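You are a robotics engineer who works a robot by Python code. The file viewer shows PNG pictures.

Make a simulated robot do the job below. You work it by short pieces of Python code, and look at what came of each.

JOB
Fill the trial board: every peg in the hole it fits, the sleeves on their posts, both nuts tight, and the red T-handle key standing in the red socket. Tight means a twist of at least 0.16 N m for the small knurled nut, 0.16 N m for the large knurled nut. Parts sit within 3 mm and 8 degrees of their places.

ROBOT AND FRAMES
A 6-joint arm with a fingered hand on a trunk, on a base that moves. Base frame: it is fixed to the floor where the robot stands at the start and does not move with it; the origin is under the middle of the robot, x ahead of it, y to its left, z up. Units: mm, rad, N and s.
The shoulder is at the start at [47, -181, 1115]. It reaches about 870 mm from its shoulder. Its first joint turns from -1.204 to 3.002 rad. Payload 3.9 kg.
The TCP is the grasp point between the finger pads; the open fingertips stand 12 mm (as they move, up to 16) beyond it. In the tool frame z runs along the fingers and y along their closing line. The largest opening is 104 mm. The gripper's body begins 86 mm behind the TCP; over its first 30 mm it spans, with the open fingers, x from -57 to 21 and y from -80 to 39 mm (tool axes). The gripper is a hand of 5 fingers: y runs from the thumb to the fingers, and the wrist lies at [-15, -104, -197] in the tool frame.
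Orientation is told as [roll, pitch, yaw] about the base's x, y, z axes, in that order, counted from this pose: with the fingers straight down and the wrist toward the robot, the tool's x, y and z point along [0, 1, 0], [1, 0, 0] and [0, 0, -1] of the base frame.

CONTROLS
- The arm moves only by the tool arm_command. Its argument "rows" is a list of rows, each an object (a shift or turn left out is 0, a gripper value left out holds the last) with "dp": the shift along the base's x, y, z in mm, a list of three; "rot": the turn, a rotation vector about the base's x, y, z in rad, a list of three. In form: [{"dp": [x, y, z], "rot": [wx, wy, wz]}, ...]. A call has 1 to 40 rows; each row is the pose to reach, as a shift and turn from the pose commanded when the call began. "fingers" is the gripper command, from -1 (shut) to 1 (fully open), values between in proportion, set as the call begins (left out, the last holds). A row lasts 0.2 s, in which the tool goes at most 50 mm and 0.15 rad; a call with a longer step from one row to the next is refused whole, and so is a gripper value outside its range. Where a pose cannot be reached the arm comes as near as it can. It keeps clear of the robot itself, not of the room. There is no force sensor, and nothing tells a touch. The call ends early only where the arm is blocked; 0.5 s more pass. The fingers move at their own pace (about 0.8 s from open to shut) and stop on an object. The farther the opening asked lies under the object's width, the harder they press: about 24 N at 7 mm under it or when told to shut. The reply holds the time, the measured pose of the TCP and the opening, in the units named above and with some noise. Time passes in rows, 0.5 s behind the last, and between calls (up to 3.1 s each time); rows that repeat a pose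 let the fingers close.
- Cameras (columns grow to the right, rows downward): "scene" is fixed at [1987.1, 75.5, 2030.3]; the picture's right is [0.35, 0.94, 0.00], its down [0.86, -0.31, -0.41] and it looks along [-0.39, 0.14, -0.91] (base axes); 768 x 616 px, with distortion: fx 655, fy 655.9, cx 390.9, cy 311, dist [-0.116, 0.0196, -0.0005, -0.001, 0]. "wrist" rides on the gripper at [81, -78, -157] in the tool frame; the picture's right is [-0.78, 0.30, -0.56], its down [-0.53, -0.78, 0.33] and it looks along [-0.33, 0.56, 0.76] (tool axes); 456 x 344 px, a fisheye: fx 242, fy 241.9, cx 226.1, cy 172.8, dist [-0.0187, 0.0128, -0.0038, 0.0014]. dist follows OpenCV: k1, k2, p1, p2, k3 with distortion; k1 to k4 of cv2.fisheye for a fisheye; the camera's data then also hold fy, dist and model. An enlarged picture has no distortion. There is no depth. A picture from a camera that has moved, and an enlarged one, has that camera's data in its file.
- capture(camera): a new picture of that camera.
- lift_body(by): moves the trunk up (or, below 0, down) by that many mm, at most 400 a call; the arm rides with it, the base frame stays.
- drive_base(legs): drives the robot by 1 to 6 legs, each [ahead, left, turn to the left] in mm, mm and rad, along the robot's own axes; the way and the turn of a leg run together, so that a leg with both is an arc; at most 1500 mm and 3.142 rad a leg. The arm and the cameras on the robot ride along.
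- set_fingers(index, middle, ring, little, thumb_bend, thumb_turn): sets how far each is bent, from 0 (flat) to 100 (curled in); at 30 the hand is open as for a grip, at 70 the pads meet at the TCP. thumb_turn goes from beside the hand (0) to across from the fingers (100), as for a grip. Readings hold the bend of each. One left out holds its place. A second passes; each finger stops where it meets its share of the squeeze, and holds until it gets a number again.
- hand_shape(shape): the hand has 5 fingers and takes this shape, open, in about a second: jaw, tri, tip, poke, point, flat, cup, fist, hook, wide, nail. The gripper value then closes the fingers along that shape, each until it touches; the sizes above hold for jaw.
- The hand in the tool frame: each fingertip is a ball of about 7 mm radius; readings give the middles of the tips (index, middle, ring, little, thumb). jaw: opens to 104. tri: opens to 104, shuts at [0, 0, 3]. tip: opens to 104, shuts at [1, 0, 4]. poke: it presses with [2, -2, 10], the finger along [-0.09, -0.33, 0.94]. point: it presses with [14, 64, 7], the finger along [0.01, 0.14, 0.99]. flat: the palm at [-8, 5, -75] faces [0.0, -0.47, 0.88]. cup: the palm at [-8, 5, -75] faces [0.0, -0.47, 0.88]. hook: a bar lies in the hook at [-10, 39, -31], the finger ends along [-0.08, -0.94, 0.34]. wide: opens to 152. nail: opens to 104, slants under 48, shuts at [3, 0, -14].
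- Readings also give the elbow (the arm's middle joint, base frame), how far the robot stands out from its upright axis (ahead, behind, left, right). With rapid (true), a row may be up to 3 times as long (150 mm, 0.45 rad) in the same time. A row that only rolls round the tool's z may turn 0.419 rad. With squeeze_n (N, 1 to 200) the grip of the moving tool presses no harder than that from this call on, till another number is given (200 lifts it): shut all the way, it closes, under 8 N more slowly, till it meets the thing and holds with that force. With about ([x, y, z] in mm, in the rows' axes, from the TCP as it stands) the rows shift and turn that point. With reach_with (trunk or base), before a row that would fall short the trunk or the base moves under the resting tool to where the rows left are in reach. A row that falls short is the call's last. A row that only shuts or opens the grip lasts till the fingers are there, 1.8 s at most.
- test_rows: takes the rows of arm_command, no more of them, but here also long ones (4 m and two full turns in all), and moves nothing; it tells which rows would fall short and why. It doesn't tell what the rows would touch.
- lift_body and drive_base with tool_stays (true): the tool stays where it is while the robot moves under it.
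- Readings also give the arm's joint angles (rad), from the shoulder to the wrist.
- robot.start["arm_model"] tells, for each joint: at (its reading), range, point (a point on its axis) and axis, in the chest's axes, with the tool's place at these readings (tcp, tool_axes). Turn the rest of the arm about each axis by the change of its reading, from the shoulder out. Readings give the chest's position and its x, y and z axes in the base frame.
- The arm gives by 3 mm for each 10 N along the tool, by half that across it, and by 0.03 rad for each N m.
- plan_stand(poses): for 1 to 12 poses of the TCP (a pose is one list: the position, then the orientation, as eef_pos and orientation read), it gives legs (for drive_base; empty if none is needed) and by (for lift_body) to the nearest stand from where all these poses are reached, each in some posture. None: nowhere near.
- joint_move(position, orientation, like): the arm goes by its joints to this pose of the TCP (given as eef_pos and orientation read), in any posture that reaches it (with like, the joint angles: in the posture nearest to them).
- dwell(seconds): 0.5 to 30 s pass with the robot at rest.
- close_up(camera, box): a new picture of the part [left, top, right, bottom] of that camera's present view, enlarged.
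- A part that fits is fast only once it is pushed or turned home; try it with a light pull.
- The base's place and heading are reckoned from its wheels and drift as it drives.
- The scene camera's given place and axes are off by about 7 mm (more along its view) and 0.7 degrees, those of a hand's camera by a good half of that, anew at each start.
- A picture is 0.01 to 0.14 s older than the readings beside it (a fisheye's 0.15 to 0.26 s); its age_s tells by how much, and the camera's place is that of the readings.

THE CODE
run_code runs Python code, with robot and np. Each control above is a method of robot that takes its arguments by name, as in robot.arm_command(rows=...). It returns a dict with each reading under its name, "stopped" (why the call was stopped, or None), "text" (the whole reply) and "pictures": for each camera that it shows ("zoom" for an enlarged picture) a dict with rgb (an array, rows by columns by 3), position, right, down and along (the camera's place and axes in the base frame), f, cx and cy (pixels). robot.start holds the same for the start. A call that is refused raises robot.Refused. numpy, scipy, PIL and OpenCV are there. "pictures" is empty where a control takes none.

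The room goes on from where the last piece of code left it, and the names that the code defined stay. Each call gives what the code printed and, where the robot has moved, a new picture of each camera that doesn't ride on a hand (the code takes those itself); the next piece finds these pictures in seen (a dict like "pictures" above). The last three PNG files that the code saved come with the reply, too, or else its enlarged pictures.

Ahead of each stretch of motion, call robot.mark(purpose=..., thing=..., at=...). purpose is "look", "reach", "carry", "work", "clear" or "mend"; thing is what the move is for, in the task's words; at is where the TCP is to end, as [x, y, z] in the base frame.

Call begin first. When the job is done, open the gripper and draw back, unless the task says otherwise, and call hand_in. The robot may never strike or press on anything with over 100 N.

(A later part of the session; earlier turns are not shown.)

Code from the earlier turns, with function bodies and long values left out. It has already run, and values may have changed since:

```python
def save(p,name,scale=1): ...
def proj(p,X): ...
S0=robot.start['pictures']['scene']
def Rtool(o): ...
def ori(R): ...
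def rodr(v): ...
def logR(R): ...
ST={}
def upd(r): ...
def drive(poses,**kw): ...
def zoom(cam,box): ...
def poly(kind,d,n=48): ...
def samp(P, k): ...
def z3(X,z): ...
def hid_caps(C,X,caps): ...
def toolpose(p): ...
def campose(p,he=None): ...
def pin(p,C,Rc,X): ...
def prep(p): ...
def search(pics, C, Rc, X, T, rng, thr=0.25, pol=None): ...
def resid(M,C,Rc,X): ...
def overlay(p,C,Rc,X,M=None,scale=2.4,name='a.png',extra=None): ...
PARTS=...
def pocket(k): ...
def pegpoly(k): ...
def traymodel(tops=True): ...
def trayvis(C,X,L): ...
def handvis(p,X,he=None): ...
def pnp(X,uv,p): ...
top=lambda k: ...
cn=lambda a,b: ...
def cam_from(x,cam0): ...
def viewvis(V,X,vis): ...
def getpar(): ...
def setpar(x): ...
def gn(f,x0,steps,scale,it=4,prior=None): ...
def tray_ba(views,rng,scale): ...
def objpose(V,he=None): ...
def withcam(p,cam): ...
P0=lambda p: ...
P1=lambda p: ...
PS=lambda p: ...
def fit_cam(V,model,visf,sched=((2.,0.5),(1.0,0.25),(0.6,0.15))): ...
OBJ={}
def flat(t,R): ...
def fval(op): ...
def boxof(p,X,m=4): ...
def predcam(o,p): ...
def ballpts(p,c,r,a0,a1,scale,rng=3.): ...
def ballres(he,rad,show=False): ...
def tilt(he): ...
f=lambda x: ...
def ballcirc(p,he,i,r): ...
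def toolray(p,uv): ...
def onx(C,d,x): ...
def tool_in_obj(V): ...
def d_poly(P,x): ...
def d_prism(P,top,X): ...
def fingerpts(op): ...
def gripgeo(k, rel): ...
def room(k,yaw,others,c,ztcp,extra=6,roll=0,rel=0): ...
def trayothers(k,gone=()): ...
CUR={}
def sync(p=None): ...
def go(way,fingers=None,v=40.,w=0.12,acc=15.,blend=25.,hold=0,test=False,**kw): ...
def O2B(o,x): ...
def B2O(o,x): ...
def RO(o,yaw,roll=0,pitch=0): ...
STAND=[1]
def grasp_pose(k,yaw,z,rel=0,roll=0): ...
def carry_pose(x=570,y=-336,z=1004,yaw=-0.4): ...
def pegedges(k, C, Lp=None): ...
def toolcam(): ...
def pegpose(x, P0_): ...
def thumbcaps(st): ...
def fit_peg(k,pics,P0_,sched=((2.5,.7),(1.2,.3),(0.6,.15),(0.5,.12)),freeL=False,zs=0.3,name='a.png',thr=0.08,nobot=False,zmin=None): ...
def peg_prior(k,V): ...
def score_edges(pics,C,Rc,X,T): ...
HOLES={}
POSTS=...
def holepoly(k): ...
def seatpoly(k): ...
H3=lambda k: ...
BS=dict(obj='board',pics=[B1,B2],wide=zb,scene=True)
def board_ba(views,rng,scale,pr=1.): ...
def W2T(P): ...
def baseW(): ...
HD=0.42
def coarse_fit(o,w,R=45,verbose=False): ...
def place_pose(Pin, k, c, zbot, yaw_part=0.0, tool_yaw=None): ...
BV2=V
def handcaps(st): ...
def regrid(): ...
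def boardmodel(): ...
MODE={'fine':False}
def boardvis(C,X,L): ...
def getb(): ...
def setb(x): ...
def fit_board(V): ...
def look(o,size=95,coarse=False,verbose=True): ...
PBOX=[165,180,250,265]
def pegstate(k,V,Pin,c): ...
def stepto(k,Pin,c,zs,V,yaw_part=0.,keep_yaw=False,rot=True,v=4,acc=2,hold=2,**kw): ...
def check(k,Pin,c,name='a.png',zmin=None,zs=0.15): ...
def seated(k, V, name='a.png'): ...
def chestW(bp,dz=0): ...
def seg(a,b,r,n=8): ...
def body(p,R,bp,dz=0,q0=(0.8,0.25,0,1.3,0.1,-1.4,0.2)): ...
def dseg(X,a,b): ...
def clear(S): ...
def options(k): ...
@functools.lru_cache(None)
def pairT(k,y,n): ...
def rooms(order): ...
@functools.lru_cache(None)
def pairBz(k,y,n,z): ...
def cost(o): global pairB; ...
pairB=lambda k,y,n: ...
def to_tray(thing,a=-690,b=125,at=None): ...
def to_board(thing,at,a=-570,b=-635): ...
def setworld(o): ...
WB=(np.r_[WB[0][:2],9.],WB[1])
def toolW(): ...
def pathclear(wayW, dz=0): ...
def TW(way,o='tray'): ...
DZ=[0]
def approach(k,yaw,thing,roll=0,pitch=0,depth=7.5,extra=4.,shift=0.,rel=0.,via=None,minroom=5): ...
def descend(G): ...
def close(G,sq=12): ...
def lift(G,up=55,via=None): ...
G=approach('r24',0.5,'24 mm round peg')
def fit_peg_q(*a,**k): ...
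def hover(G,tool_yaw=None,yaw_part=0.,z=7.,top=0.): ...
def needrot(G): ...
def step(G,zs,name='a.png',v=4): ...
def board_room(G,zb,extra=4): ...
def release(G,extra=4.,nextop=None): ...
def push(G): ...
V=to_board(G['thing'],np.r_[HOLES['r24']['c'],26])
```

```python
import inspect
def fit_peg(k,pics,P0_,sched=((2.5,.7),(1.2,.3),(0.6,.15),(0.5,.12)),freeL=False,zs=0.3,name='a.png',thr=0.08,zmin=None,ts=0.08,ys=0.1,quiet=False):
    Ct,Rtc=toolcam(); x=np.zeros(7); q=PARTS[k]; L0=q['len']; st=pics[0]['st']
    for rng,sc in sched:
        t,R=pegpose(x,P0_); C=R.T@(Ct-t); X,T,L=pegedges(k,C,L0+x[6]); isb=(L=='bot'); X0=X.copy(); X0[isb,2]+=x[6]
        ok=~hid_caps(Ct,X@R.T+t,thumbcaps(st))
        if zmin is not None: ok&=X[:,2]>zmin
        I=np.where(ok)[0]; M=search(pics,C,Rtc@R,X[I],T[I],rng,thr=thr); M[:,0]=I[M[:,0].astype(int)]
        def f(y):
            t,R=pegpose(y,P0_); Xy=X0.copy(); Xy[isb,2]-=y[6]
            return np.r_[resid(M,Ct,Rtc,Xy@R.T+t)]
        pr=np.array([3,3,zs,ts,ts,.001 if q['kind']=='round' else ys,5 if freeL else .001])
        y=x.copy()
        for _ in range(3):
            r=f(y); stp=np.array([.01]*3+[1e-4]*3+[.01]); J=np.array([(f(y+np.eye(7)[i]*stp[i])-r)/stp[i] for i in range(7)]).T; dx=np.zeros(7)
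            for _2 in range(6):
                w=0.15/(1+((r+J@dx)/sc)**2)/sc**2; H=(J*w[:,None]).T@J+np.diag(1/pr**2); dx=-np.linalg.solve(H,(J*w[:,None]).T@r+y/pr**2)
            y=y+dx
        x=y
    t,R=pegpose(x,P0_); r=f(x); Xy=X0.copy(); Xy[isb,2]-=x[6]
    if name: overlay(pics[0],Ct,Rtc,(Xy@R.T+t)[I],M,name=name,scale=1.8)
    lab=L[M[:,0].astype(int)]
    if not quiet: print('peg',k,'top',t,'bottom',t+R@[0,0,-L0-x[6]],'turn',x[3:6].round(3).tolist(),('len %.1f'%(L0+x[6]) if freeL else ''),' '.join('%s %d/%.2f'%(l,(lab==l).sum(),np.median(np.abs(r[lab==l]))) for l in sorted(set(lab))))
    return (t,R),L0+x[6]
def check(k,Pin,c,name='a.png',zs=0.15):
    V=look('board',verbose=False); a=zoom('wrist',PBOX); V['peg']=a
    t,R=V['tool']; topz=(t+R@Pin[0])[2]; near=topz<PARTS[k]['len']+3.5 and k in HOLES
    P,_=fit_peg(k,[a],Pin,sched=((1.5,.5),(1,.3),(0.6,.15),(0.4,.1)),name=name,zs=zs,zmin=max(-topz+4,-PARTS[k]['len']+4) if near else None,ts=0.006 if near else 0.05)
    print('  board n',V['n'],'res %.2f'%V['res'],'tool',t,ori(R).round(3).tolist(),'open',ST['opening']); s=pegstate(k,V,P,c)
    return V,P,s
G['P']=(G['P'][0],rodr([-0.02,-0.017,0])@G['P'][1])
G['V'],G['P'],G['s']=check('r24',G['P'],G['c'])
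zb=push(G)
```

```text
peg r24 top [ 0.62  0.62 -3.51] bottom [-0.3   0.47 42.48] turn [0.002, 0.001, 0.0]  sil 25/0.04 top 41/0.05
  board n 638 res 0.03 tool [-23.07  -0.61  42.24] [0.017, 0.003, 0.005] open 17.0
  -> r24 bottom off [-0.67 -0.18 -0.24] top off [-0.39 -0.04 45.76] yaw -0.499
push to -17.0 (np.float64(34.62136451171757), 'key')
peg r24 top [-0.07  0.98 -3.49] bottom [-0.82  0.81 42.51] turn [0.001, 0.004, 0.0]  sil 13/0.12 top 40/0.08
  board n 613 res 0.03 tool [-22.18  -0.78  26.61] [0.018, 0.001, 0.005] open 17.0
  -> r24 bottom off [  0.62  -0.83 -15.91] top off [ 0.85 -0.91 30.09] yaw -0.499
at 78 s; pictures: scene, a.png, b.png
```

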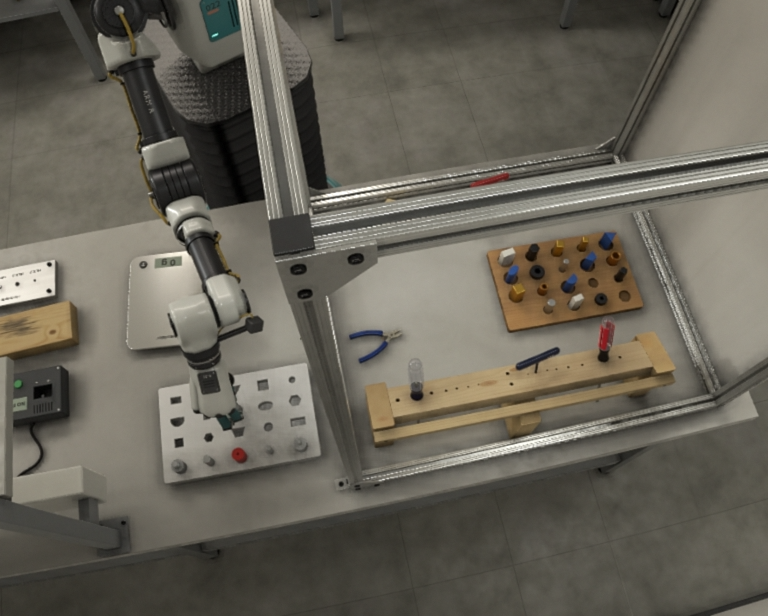

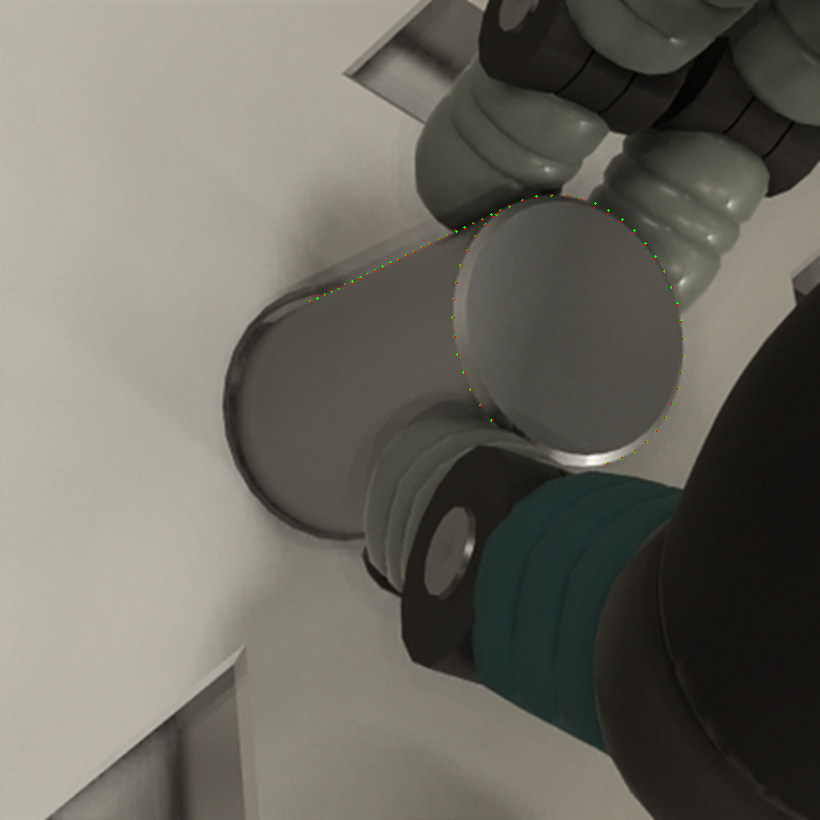

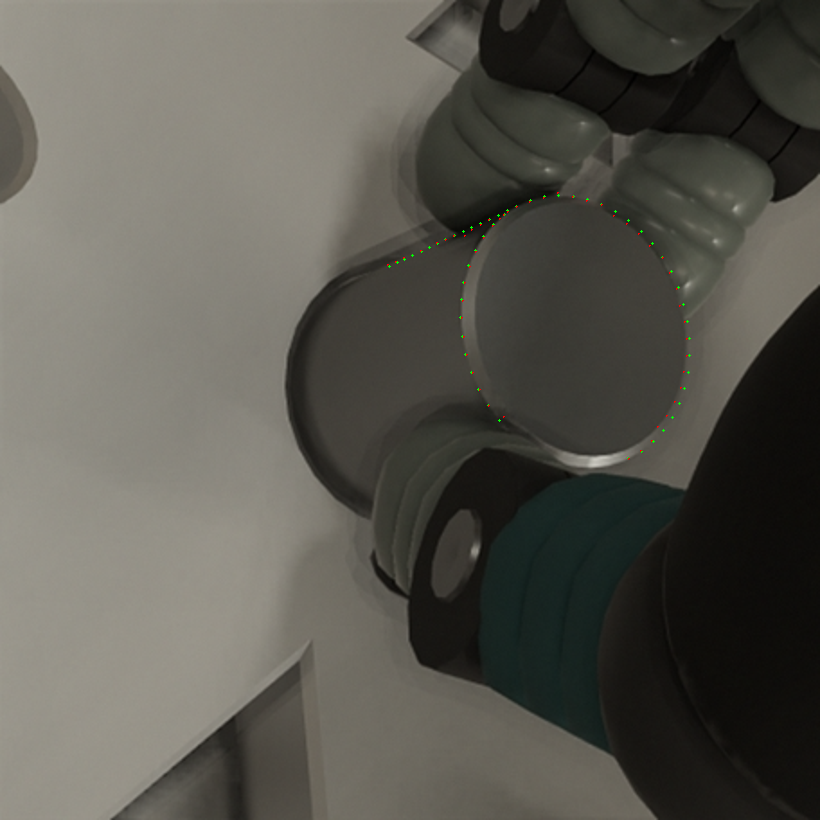

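```python
V=release(G); h=seated('r24',V)
if abs(h-30)<1.2:
    V=to_tray('16 mm round peg',at=np.r_[pocket('r16'),34])
    G=approach('r16',0.0,'16 mm round peg'); descend(G); close(G)
```

```text
open 26.0 [  9.4  19.6   4.1  -8.9  19.4   4.2   0.3 -20.8   3.1]
board n 957 res 0.06 tool [-128.18  -23.71  199.71] [-0.005, -0.004, -0.024] | obj [1597.86  164.39  803.69] [-0.0039, 0.002, -0.0252]
seated? r24 top at 29.25 score 0.46
coarse tray score 0.230 [  0.   -12.67   2.  ]
tray n 935 res 0.13 tool [-29.79  64.12 208.68] [-0.002, 0.002, 0.016] | obj [1421.99  890.71  795.6 ] [0.0003, -0.0031, -0.0303]
base [-683.44  138.55    0.43]
room (10.0, 'key') 
tray n 838 res 0.16 tool [ 62.36 -59.27  55.71] [-0.006, -0.004, -0.0] | obj [1423.63  891.39  794.2 ] [0.0007, 0.0008, -0.03]
tray n 715 res 0.13 tool [ 64.48 -58.21  34.54] [0.005, 0.003, -0.0] | obj [1423.39  892.42  794.08] [0.0023, 0.0023, -0.0316]
want [ 64.18 -57.77  34.  ] tips [  9.6  16.1   3.9  -8.5  15.5   3.7   0.4 -16.4   3. ]
tray n 714 res 0.15 tool [ 64.74 -58.28  34.06] [0.004, 0.002, -0.001] | obj [1423.22  892.23  794.84] [0.0023, 0.0027, -0.0313]
open 9.0 tips [  8.2   7.3   3.6  -9.4  10.    3.9  -0.1 -13.6   3.2]
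peg r16 top [-0.69 -1.15 -3.94] bottom [-0.19 -1.35 42.05] turn [0.006, 0.015, 0.0]  sil 20/0.04 top 38/0.02
at 98 s; pictures: scene, a.png
```

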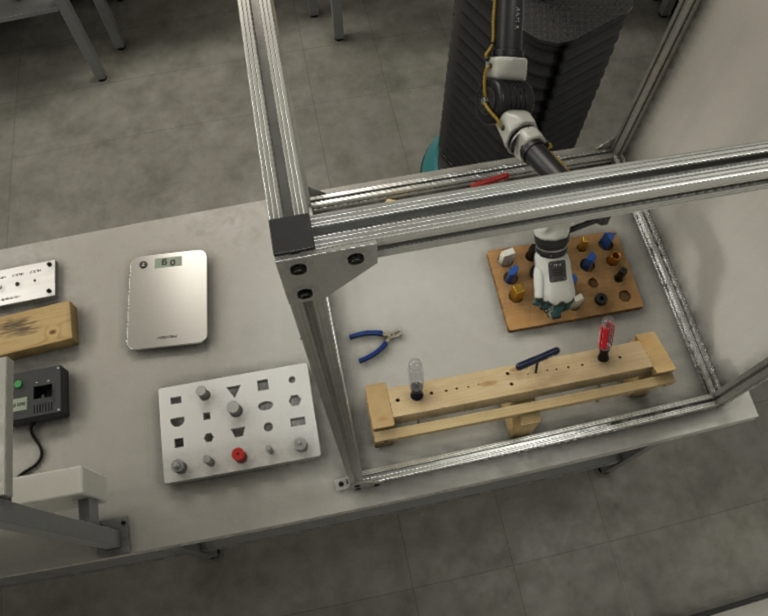

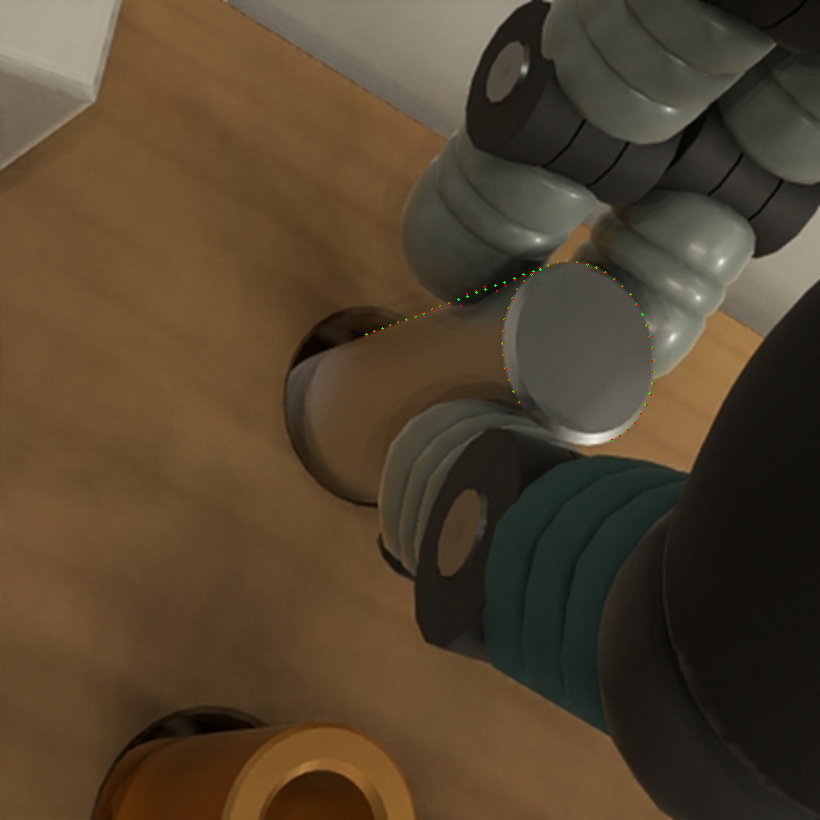

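```python
def best_yaw(k,ys=(0,-0.3,0.3,-0.5,0.5)):
    o=[(n,seatpoly(n),30) for n,h in HOLES.items() if h['filled']]+[(n,poly('round',[d],24)+q['c'],h) for n,q in POSTS.items() for d,h in q['cyl']]
    rs=[(room(k,y,o,HOLES[k]['c'],26,extra=4)[0],y) for y in ys]; print([(round(float(a),1),b) for a,b in rs])
    for r_,y in rs:
        if r_>=3: return y
    return max(rs)[1]
def insert(G,tool_yaw=None,yaw_part=0.):
    hover(G,tool_yaw=tool_yaw,yaw_part=yaw_part); step(G,[3,-0.3])
    b,t,y=G['s']
    if np.linalg.norm(b[:2])>1.5 or (tool_yaw is None and abs((y-yaw_part+np.pi)%(2*np.pi)-np.pi)>0.04): print('NOT IN LINE'); return False
    zb=push(G); b,t,y=G['s']
    if b[2]>max(zb,-16)+2.5 or np.linalg.norm(t[:2])>2.2: print('NOT DOWN'); return False
    return True
def finish(G):
    V=release(G); h=seated(G['k'],V,name='c.png'); return abs(h-30)<1.3
lift(G); V=to_board(G['thing'],np.r_[HOLES['r16']['c'],26])
if insert(G,tool_yaw=best_yaw('r16')): ok=finish(G)
```

```text
room on the way up (16.0, 'key')
peg r16 top [-1.29 -0.43 -3.92] bottom [-0.56 -1.37 42.07] turn [0.016, 0.005, -0.0]  bot 22/0.01 sil 24/0.03 top 37/0.03
open 8.9
coarse board score 0.245 [ 0.  6. -2.]
board n 744 res 0.06 tool [-105.12   25.08  201.12] [-0.0, -0.005, 0.035] | obj [1591.33  163.87  802.75] [-0.0013, 0.001, -0.0264]
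base [-583.49 -635.93    0.44]
[(3.7, 0), (3.6, -0.3), (1.1, 0.3), (6.5, -0.5), (4.7, 0.5)]
peg r16 top [-0.97 -0.49 -3.9 ] bottom [-1.65 -1.54 42.08] turn [0.002, -0.031, -0.0]  bot 21/0.01 sil 26/0.01 top 36/0.05
peg r16 top [-0.99 -0.36 -3.89] bottom [-1.66 -1.63 42.09] turn [0.005, 0.0, -0.0]  bot 21/0.02 sil 25/0.05 top 37/0.04
  board n 595 res 0.03 tool [22.25 57.69 49.7 ] [0.018, -0.021, -0.004] open 8.5
  -> r16 bottom off [ 0.56 -1.22  7.56] top off [ 0.86 -1.37 53.56] yaw 0.000
peg r16 top [-1.38  0.27 -3.88] bottom [-1.97 -1.01 42.1 ] turn [0.0, 0.002, 0.0]  sil 25/0.06 top 41/0.05
  board n 570 res 0.03 tool [21.23 58.72 41.29] [0.017, -0.024, -0.004] open 9.4
  -> r16 bottom off [ 0.28 -0.54 -0.84] top off [ 0.45 -0.73 45.16] yaw 0.000
push to -17.0 (np.float64(3.834556634127944), 'slS')
peg r16 top [-1.3  -0.02 -3.88] bottom [-1.85 -1.31 42.1 ] turn [0.0, 0.001, 0.0]  sil 15/0.30 top 39/0.05
  board n 556 res 0.03 tool [21.34 58.87 25.58] [0.016, -0.027, -0.003] open 9.4
  -> r16 bottom off [  0.19  -0.29 -16.57] top off [ 0.26 -0.49 29.43] yaw 0.001
open 18.8 [  8.6  16.7   3.3  -8.7  15.3   4.6  -1.5 -17.6   2.2]
board n 755 res 0.07 tool [-108.09   19.67  199.97] [0.004, -0.001, 0.042] | obj [1591.08  164.23  803.48] [-0.0025, 0.002, -0.0288]
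seated? r16 top at 29.5 score 0.81
at 121 s; pictures: scene, a.png, b.png, c.png
```

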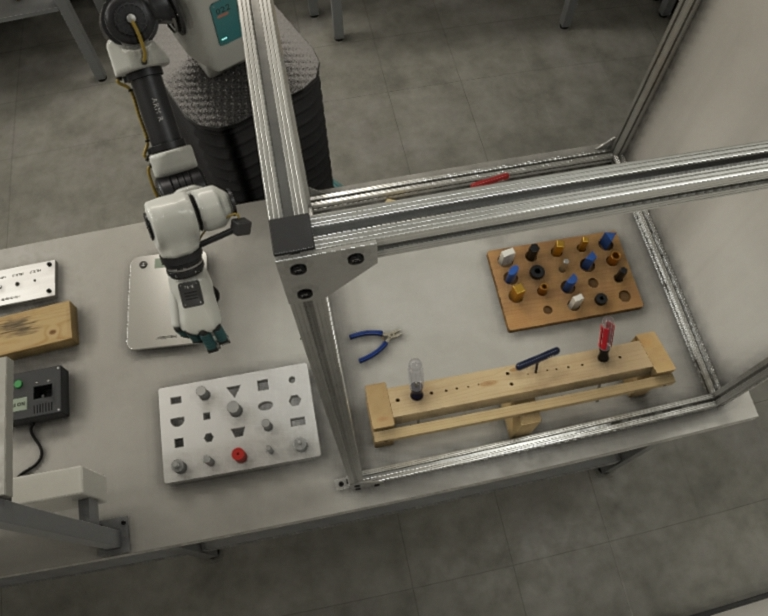

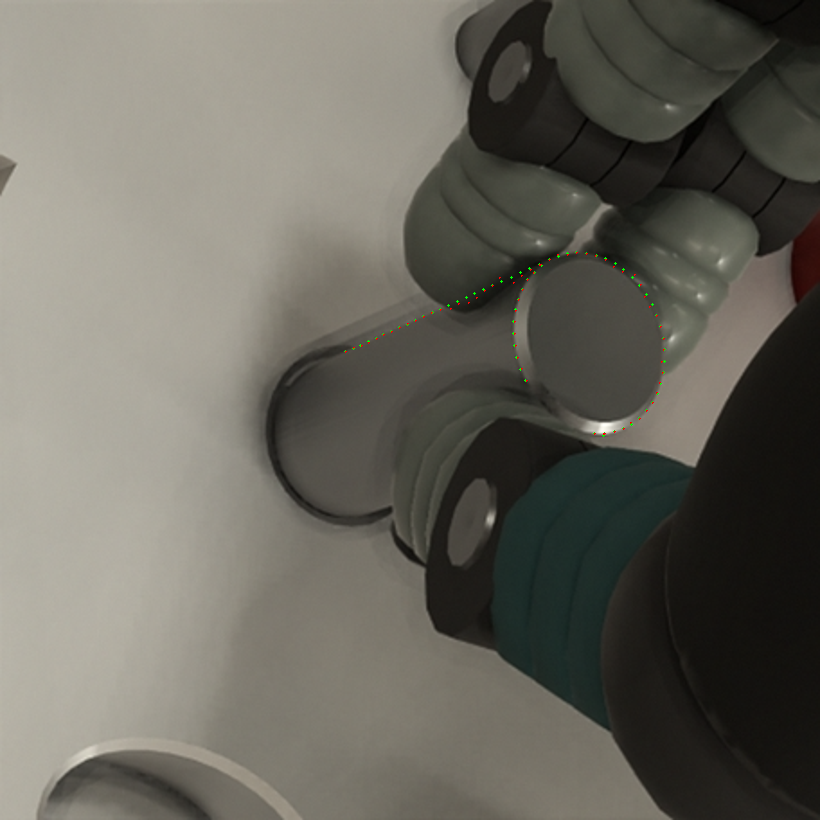

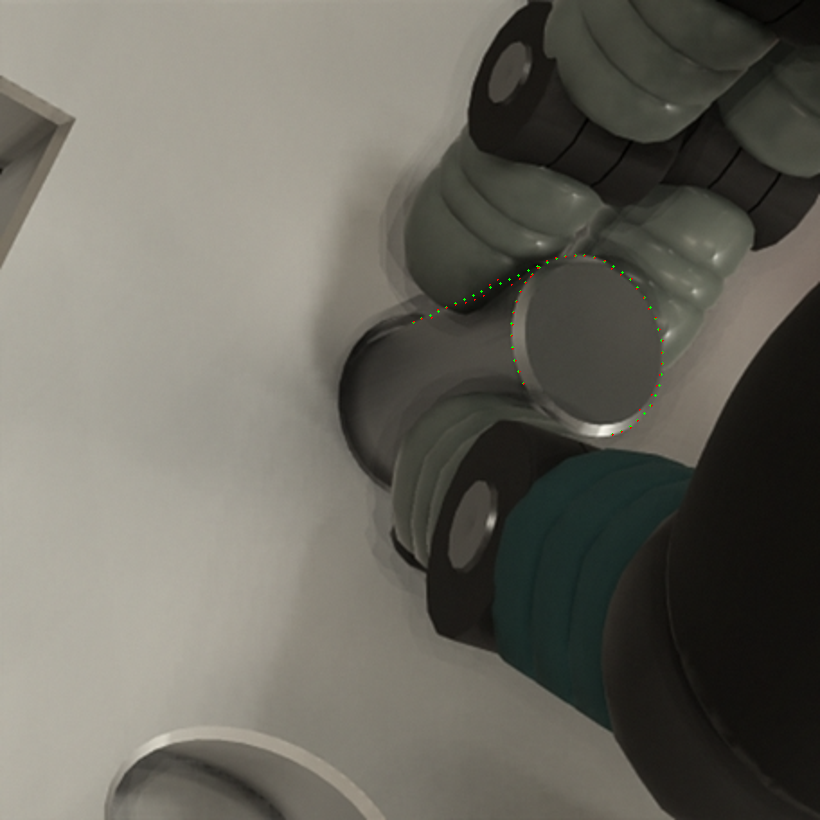

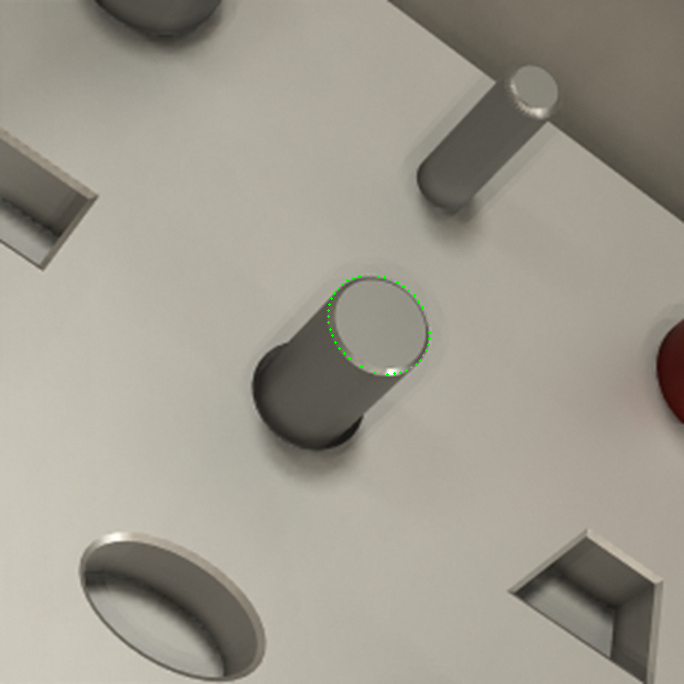

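```python
def room2(k,gR,c,ztip,others,extra=5,shift=0.,rel=0):
    op,cy=gripgeo(k,rel); F=fingerpts(op+extra); X=(F[:,:3]-[0,cy-shift,3.5])@gR.T+np.r_[c,ztip]
    d,n=min([((d_prism(P,h,X)-F[:,3]).min(),n) for n,P,h in others]+[(99,'')]); return round(float(d),1),n
for k,y in (('hex15',.168),('rectS',.209),('D',.645),('ell',.648),('sq20',.239),('sq20',-1.33)):
    print(k,y,[(p,d,room2(k,Rtool([0,0,y])@rodr([p,0,0]),pocket(k)+PARTS[k]['off'],38-d,trayothers(k))) for p in (-0.15,0,0.15) for d in (6,7.5)])
print(Rtool([0,0,0])@rodr([0.15,0,0])@[0,0,-100])
V=to_tray('small hexagon peg',a=-700,at=np.r_[pocket('hex15'),34])
G=approach('hex15',0.168,'small hexagon peg'); descend(G); close(G)
```

```text
hex15 0.168 [(-0.15, 6, (6.3, 'slL')), (-0.15, 7.5, (5.2, 'slL')), (0, 6, (8.7, 'slL')), (0, 7.5, (7.8, 'slL')), (0.15, 6, (10.6, 'slL')), (0.15, 7.5, (9.7, 'slL'))]
rectS 0.209 [(-0.15, 6, (-3.5, 'D')), (-0.15, 7.5, (-4.5, 'D')), (0, 6, (0.9, 'D')), (0, 7.5, (-0.3, 'D')), (0.15, 6, (4.5, 'D')), (0.15, 7.5, (3.7, 'D'))]
D 0.645 [(-0.15, 6, (0.3, 'rectS')), (-0.15, 7.5, (-0.6, 'rectS')), (0, 6, (-1.9, 'rectS')), (0, 7.5, (-2.2, 'rectS')), (0.15, 6, (-2.0, 'rectS')), (0.15, 7.5, (-2.0, 'rectS'))]
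ell 0.648 [(-0.15, 6, (-1.7, 'sq20')), (-0.15, 7.5, (-2.4, 'sq20')), (0, 6, (-3.1, 'sq20')), (0, 7.5, (-3.1, 'sq20')), (0.15, 6, (-3.2, 'sq20')), (0.15, 7.5, (-3.2, 'sq20'))]
sq20 0.239 [(-0.15, 6, (-4.6, 'ell')), (-0.15, 7.5, (-5.7, 'ell')), (0, 6, (-0.9, 'ell')), (0, 7.5, (-1.7, 'ell')), (0.15, 6, (2.4, 'ell')), (0.15, 7.5, (1.7, 'ell'))]
sq20 -1.33 [(-0.15, 6, (17.2, 'slS')), (-0.15, 7.5, (16.1, 'slS')), (0, 6, (21.3, 'slS')), (0, 7.5, (20.4, 'slS')), (0.15, 6, (23.7, 'ell')), (0.15, 7.5, (23.3, 'slS'))]
[14.94  0.   98.88]
coarse tray score 0.228 [ 0.   -9.33  2.67]
tray n 984 res 0.15 tool [-18.34  62.86 208.53] [0.002, 0.003, 0.022] | obj [1421.83  891.01  794.47] [-0.0011, -0.0023, -0.0346]
base [-676.42  143.2     0.41]
room (26.0, 'panel') 
tray n 471 res 0.12 tool [ 21.71 115.93  56.31] [-0.003, 0.005, 0.168] | obj [1421.45  892.41  795.95] [0.0014, -0.0011, -0.0361]
tray n 359 res 0.09 tool [ 20.69 116.35  33.72] [0.004, -0.006, 0.168] | obj [1421.49  892.23  793.45] [0.0008, 0.002, -0.0336]
want [ 21.43 116.27  34.  ] tips [  8.6  16.7   3.3  -8.7  15.3   4.6  -1.2 -18.4   2.9]
tray n 349 res 0.12 tool [ 21.1  116.41  32.72] [0.003, -0.007, 0.168] | obj [1421.16  892.1   794.4 ] [0.0018, 0.0017, -0.0339]
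open 5.8 tips [  9.5   7.    3.7  -8.1  12.7   4.3   0.1 -11.2   3.5]
peg hex15 top [-1.4   1.51 -5.27] bottom [-0.75 -0.66 40.67] turn [0.042, 0.012, 0.191]  crease 26/0.20 sil 18/0.07 top 66/0.04
at 135 s; pictures: scene, a.png
```

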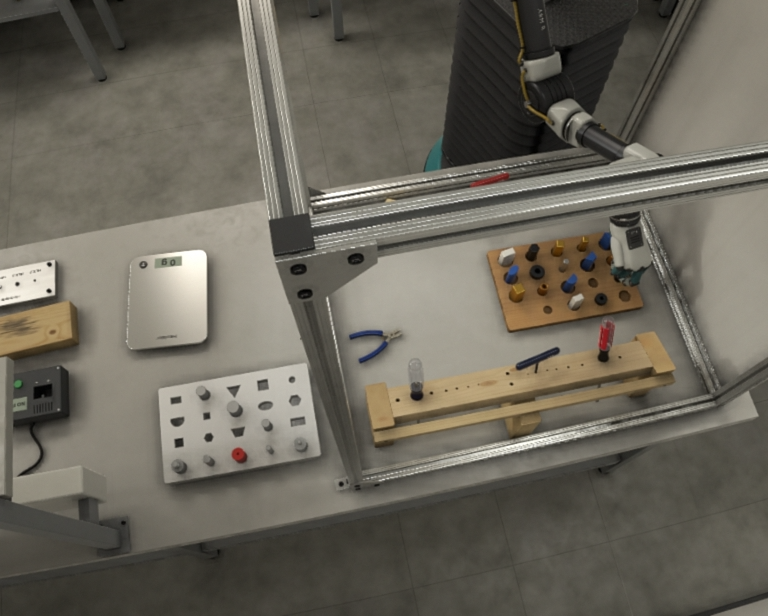

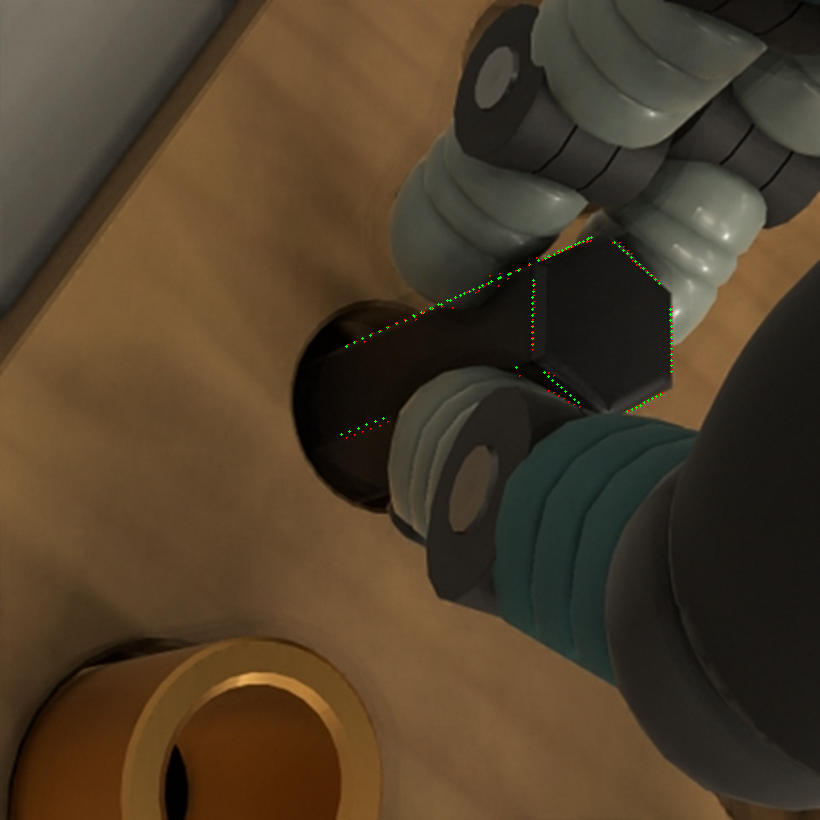

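```python
lift(G); V=to_board(G['thing'],np.r_[HOLES['hex15']['c'],26])
hover(G)
```

```text
room on the way up (26.0, 'panel')
peg hex15 top [-1.74  1.22 -5.15] bottom [-1.41 -0.54 40.82] turn [-0.009, -0.007, 0.006]  bot 24/0.03 crease 37/0.12 sil 26/0.07 top 66/0.10
open 5.3
coarse board score 0.229 [ 0.   14.   -7.33]
board n 728 res 0.08 tool [-117.34    4.46  200.66] [-0.005, -0.005, 0.021] | obj [1595.07  158.39  803.73] [-0.0024, 0.0028, -0.0344]
base [-592.18 -638.64    0.42]
peg hex15 top [-1.96  0.29 -5.15] bottom [-2.38  0.18 40.85] turn [-0.036, -0.017, 0.016]  bot 24/0.02 crease 33/0.09 sil 26/0.05 top 58/0.07
peg hex15 top [-2.03  0.38 -5.13] bottom [-2.55  0.36 40.87] turn [-0.002, -0.002, 0.004]  bot 24/0.02 crease 36/0.08 sil 27/0.04 top 60/0.09
  board n 713 res 0.03 tool [ 19.35 -57.89  48.39] [0.008, 0.003, 0.211] open 6.0
  -> hex15 bottom off [-0.9  -2.03  7.51] top off [-0.77 -1.82 53.51] yaw -0.006
at 151 s; pictures: scene, b.png, a.png
```

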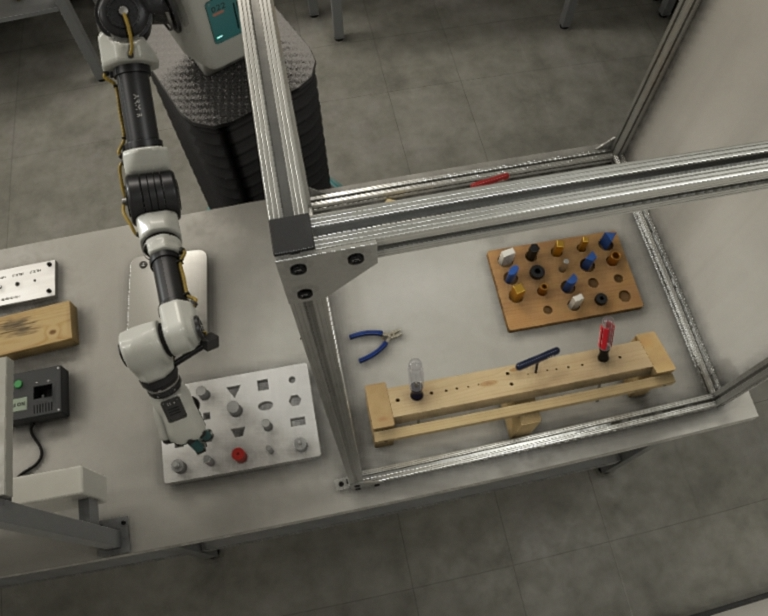

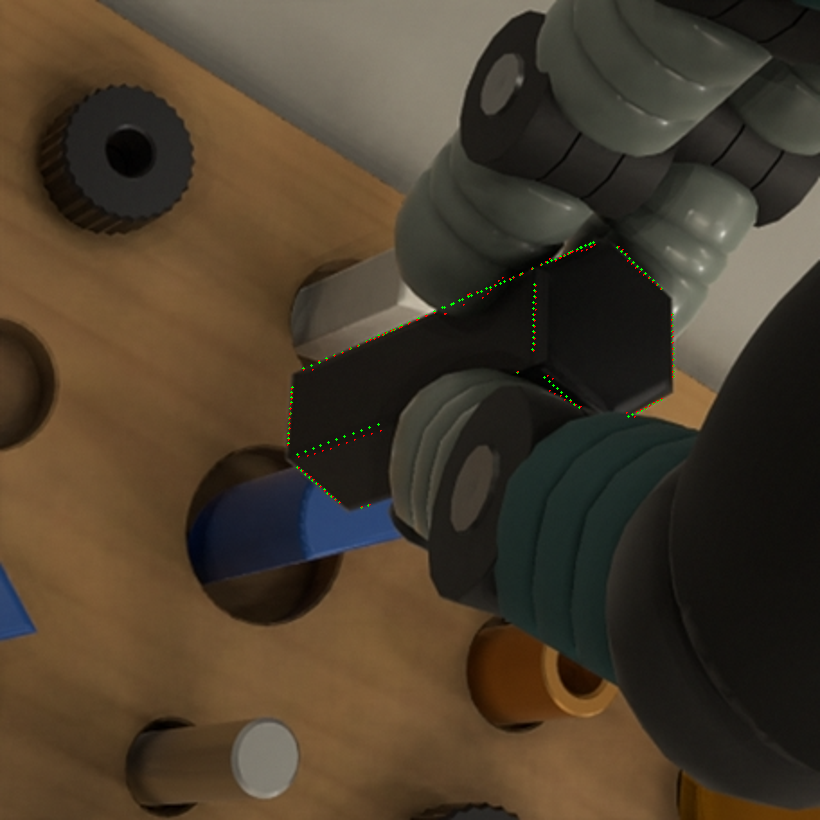

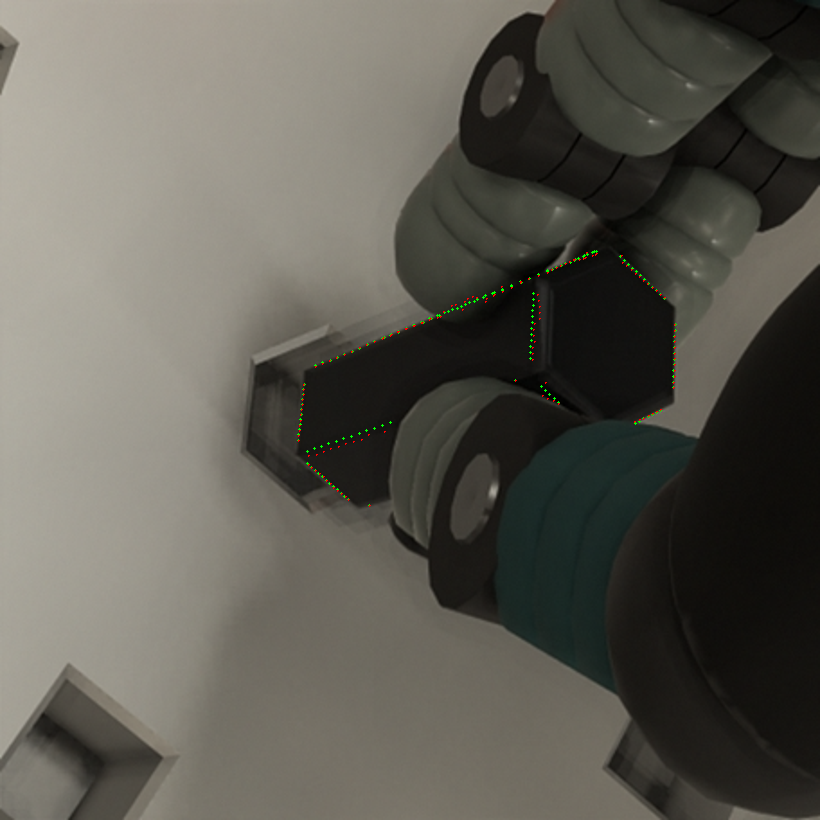

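```python
def insert2(G):
    step(G,[3,-0.3]); b,t,y=G['s']
    if np.linalg.norm(b[:2])>1.5 or (not G['keep'] and abs((y-G['yp']+np.pi)%(2*np.pi)-np.pi)>0.04): print('NOT IN LINE'); return False
    zb=push(G); b,t,y=G['s']
    if b[2]>max(zb,-16)+2.5 or np.linalg.norm(t[:2])>2.2: print('NOT DOWN'); return False
    return True
if insert2(G): ok=finish(G)
```

```text
peg hex15 top [-2.08  0.37 -5.12] bottom [-2.56  0.26 40.87] turn [0.002, 0.001, -0.001]  crease 30/0.09 sil 21/0.10 top 49/0.09
  board n 688 res 0.04 tool [ 19.86 -55.6   40.36] [0.007, 0.003, 0.211] open 6.2
  -> hex15 bottom off [-0.45  0.21 -0.54] top off [-0.27  0.4  45.46] yaw -0.005
push to -8.0 (np.float64(0.19412766797230496), 'slL')
peg hex15 top [-1.68  0.91 -5.12] bottom [-2.28  0.63 40.88] turn [0.004, -0.003, -0.04]  crease 24/0.11 sil 18/0.15 top 53/0.05
  board n 662 res 0.03 tool [ 20.67 -55.86  34.19] [0.006, 0.004, 0.211] open 6.3
  -> hex15 bottom off [ 0.61  0.27 -6.71] top off [ 0.98  0.66 39.29] yaw 0.035
open 20.8 [  9.1  16.1   4.7  -9.   16.3   4.   -0.6 -16.4   2. ]
board n 772 res 0.06 tool [-119.1     6.24  200.28] [0.007, -0.003, 0.018] | obj [1594.38  157.64  802.1 ] [-0.0015, 0.0038, -0.0354]
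seated? hex15 top at 27.75 score 0.07
at 158 s; pictures: scene, a.png, b.png, c.png
```

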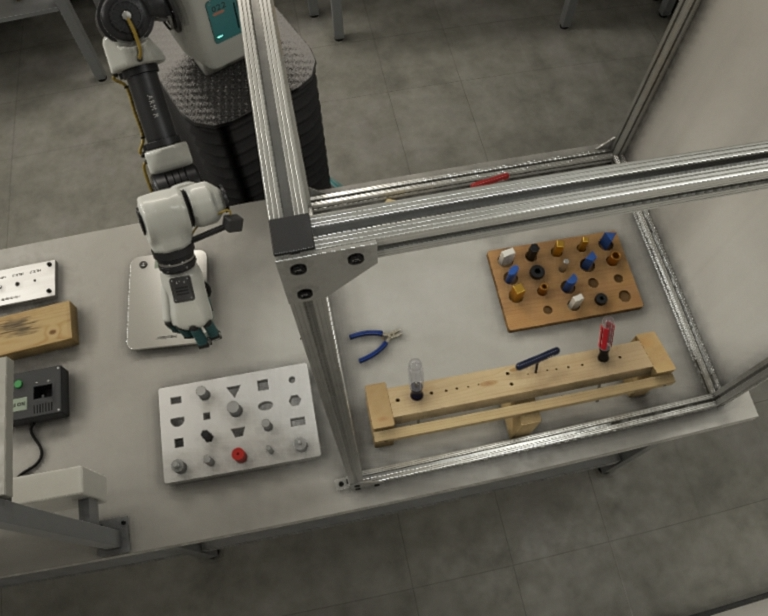

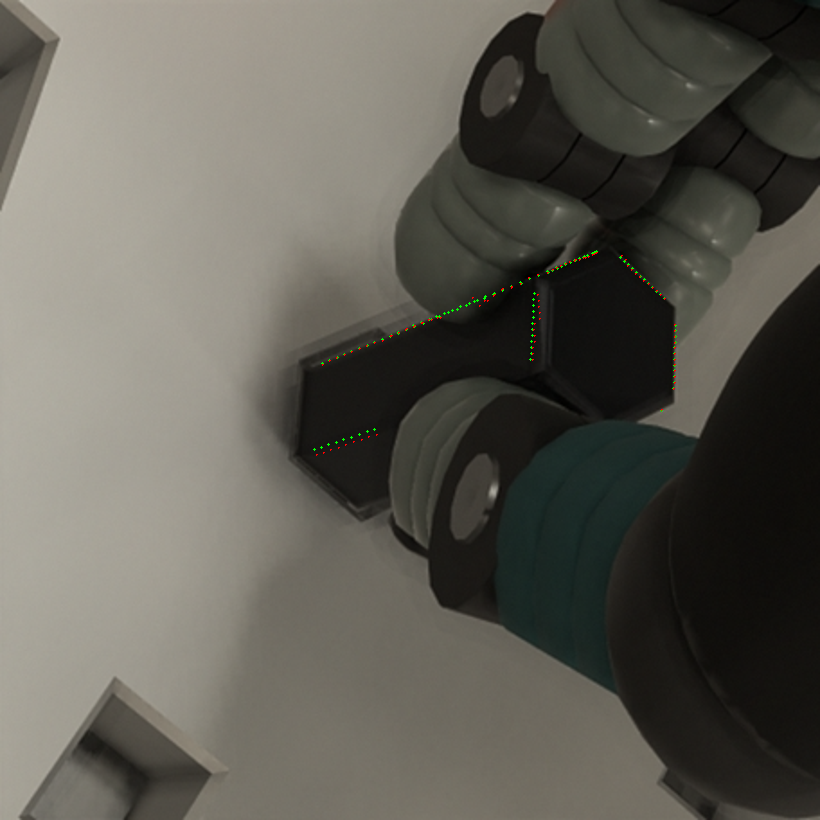

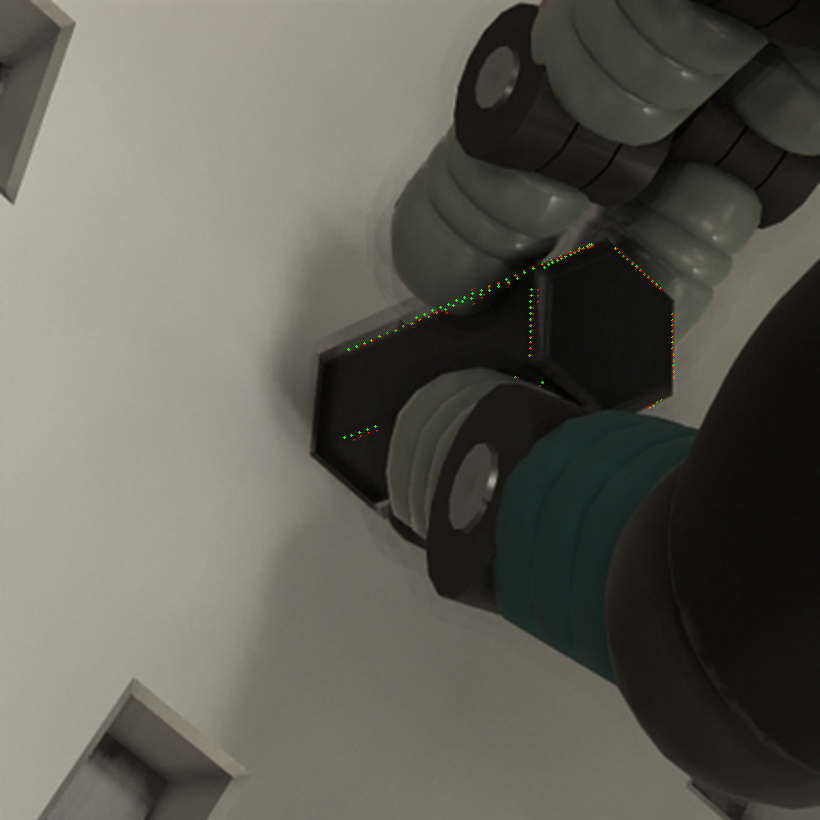

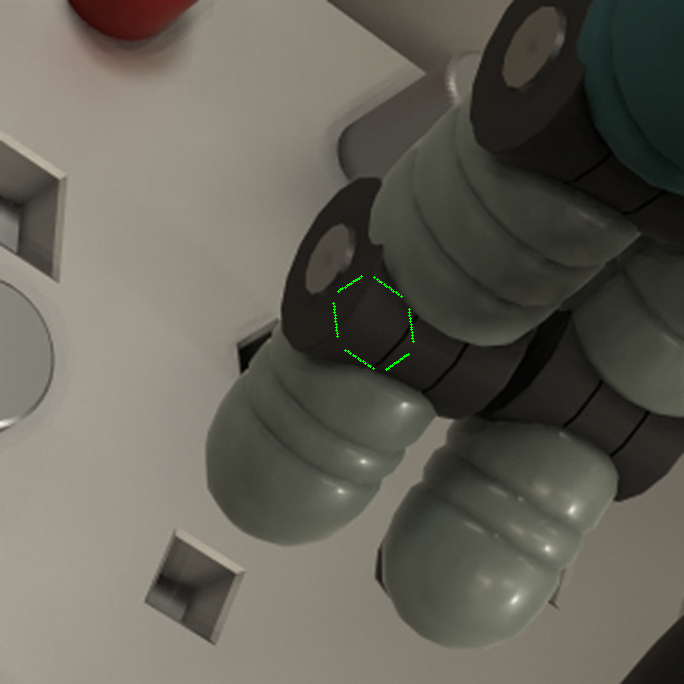

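```python
sv={k:h['filled'] for k,h in HOLES.items()}
for h in HOLES.values(): h['filled']=False
MODE['fine']=True; fit_cam(BS,boardmodel(),boardvis,((0.5,0.15),(0.4,0.1),(0.35,0.1))); MODE['fine']=False; print(BS['res'],BS['cam'][0])
for k in sv: HOLES[k]['filled']=sv[k]
def seated_scene(k,name='c.png',P=None,c=None,h0=30):
    C,Rc=BS['cam']; c=HOLES[k]['c'] if c is None else c; x,t=samp(seatpoly(k) if P is None else P,12); uv=proj(withcam(S0,BS['cam']),np.r_[c,15]); p=zoom('scene',[uv[0]-60,uv[1]-48,uv[0]+60,uv[1]+48])
    best=[]
    for h in np.arange(h0-6,h0+16,0.5): best.append((score_edges([p],C,Rc,z3(x,h-0.7),z3(t,0)),h))
    s,h=max(best)
    if name:
        u=pin(p,C,Rc,np.r_[c,15][None])[0]*4; overlay(p,C,Rc,z3(x,h0-0.7),name=None,scale=4).crop((u[0]-300,u[1]-300,u[0]+300,u[1]+300)).save(name)
    print('scene: top of',k,'at',h,'score %.2f'%s); return h
for k in ('r20','r24','r16','hex15'): seated_scene(k)
```

```text
0.13757920404941767 [ 370.72  223.21 1234.87]
scene: top of r20 at 30.0 score 0.23
scene: top of r24 at 30.0 score 0.19
scene: top of r16 at 29.5 score 0.43
scene: top of hex15 at 28.5 score 0.99
at 158 s; pictures: c.png
```

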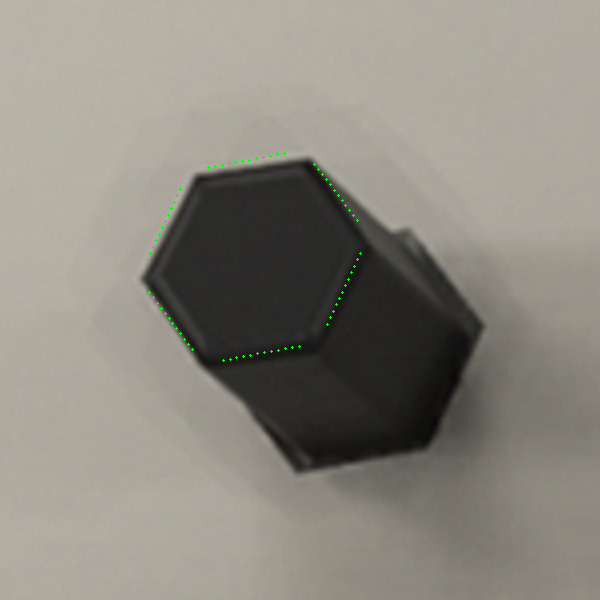

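```python
def finish(G):
    V=release(G); h=seated_scene(G['k']); return 27.5<h<31.6
V=to_tray('small white peg',a=-690,at=np.r_[pocket('rectS'),34])
G=approach('rectS',0.209,'small white peg',pitch=0.1,shift=0.5,extra=4); descend(G); close(G)
```

```text
coarse tray score 0.230 [ 0.   -2.67 12.67]
tray n 921 res 0.16 tool [-30.48  55.03 208.15] [0.005, -0.003, 0.027] | obj [1436.44  895.93  795.87] [-0.0031, -0.001, -0.0365]
base [-684.89  120.83    0.43]
room (27.0, 'table') 
tray n 884 res 0.20 tool [65.05 -0.15 55.94] [0.002, 0.101, 0.21] | obj [1436.78  897.25  794.22] [-0.0033, -0.0025, -0.0353]
tray n 801 res 0.22 tool [65.46  0.39 33.83] [0.002, 0.098, 0.21] | obj [1438.2   895.68  795.64] [-0.001, 0.0005, -0.0376]
want [65.37  0.45 33.92] tips [  7.9  14.8   3.4  -9.   16.3   4.4  -0.3 -16.2   2.4]
tray n 799 res 0.22 tool [65.83  0.04 33.59] [0.002, 0.098, 0.21] | obj [1437.85  895.89  795.89] [-0.0012, 0.0004, -0.0378]
open 7.3 tips [  9.1  11.3   3.9  -7.5  11.9   4.4  -0.1 -11.    3.5]
peg rectS top [-0.02  0.27 -4.26] bottom [ 0.56  0.41 41.74] turn [0.095, 0.013, -0.014]  crease 20/0.06 sil 20/0.06 top 38/0.06
at 172 s; pictures: scene, a.png
```

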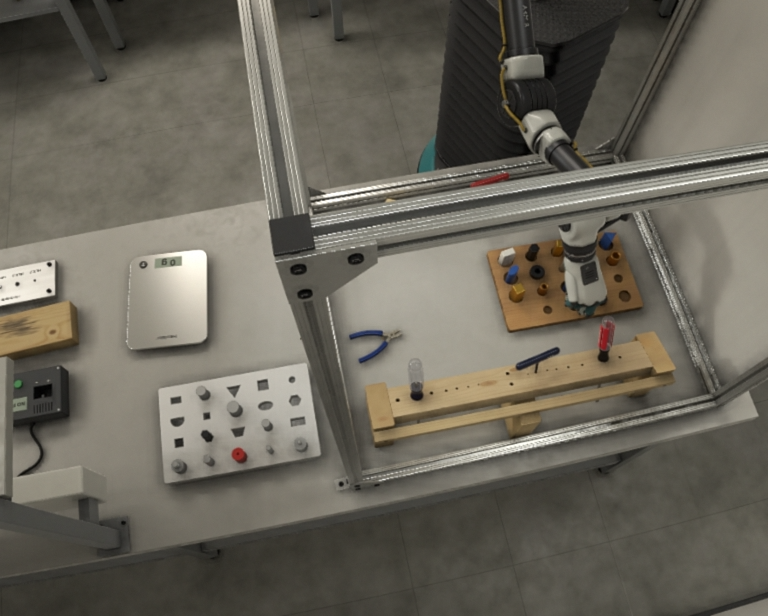

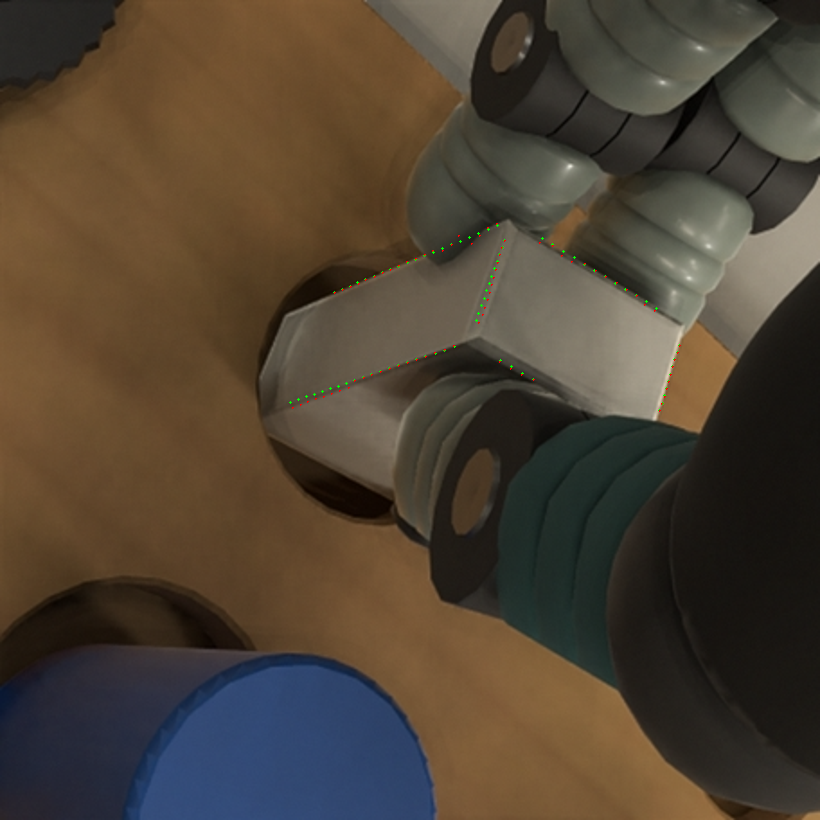

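```python
lift(G); V=to_board(G['thing'],np.r_[HOLES['rectS']['c'],26],a=-575)
hover(G)
```

```text
room on the way up (38.0, 'table')
peg rectS top [ 0.31  0.27 -4.35] bottom [ 0.09  0.56 41.65] turn [-0.003, -0.017, -0.006]  bot 23/0.02 crease 26/0.31 sil 26/0.06 top 39/0.03
open 7.3
coarse board score 0.245 [0.   6.67 1.33]
board n 686 res 0.06 tool [-110.08   23.25  201.25] [-0.004, 0.001, 0.026] | obj [1602.11  172.09  803.08] [-0.0004, -0.0028, -0.0346]
base [-588.55 -624.83    0.42]
peg rectS top [ 0.02 -0.09 -4.37] bottom [ 0.17  0.4  41.63] turn [-0.004, 0.008, -0.007]  bot 20/0.06 crease 26/0.20 sil 26/0.03 top 37/0.04
peg rectS top [-0.   -0.94 -4.37] bottom [-0.18  0.88 41.6 ] turn [-0.029, -0.006, 0.026]  bot 23/0.02 crease 26/0.08 sil 26/0.05 top 39/0.01
  board n 761 res 0.04 tool [ -67.87 -117.41   48.49] [-0.003, 0.007, -0.029] open 6.7
  -> rectS bottom off [-2.25 -1.73  6.89] top off [-3.73 -1.37 52.86] yaw -0.029
at 188 s; pictures: scene, b.png, a.png
```

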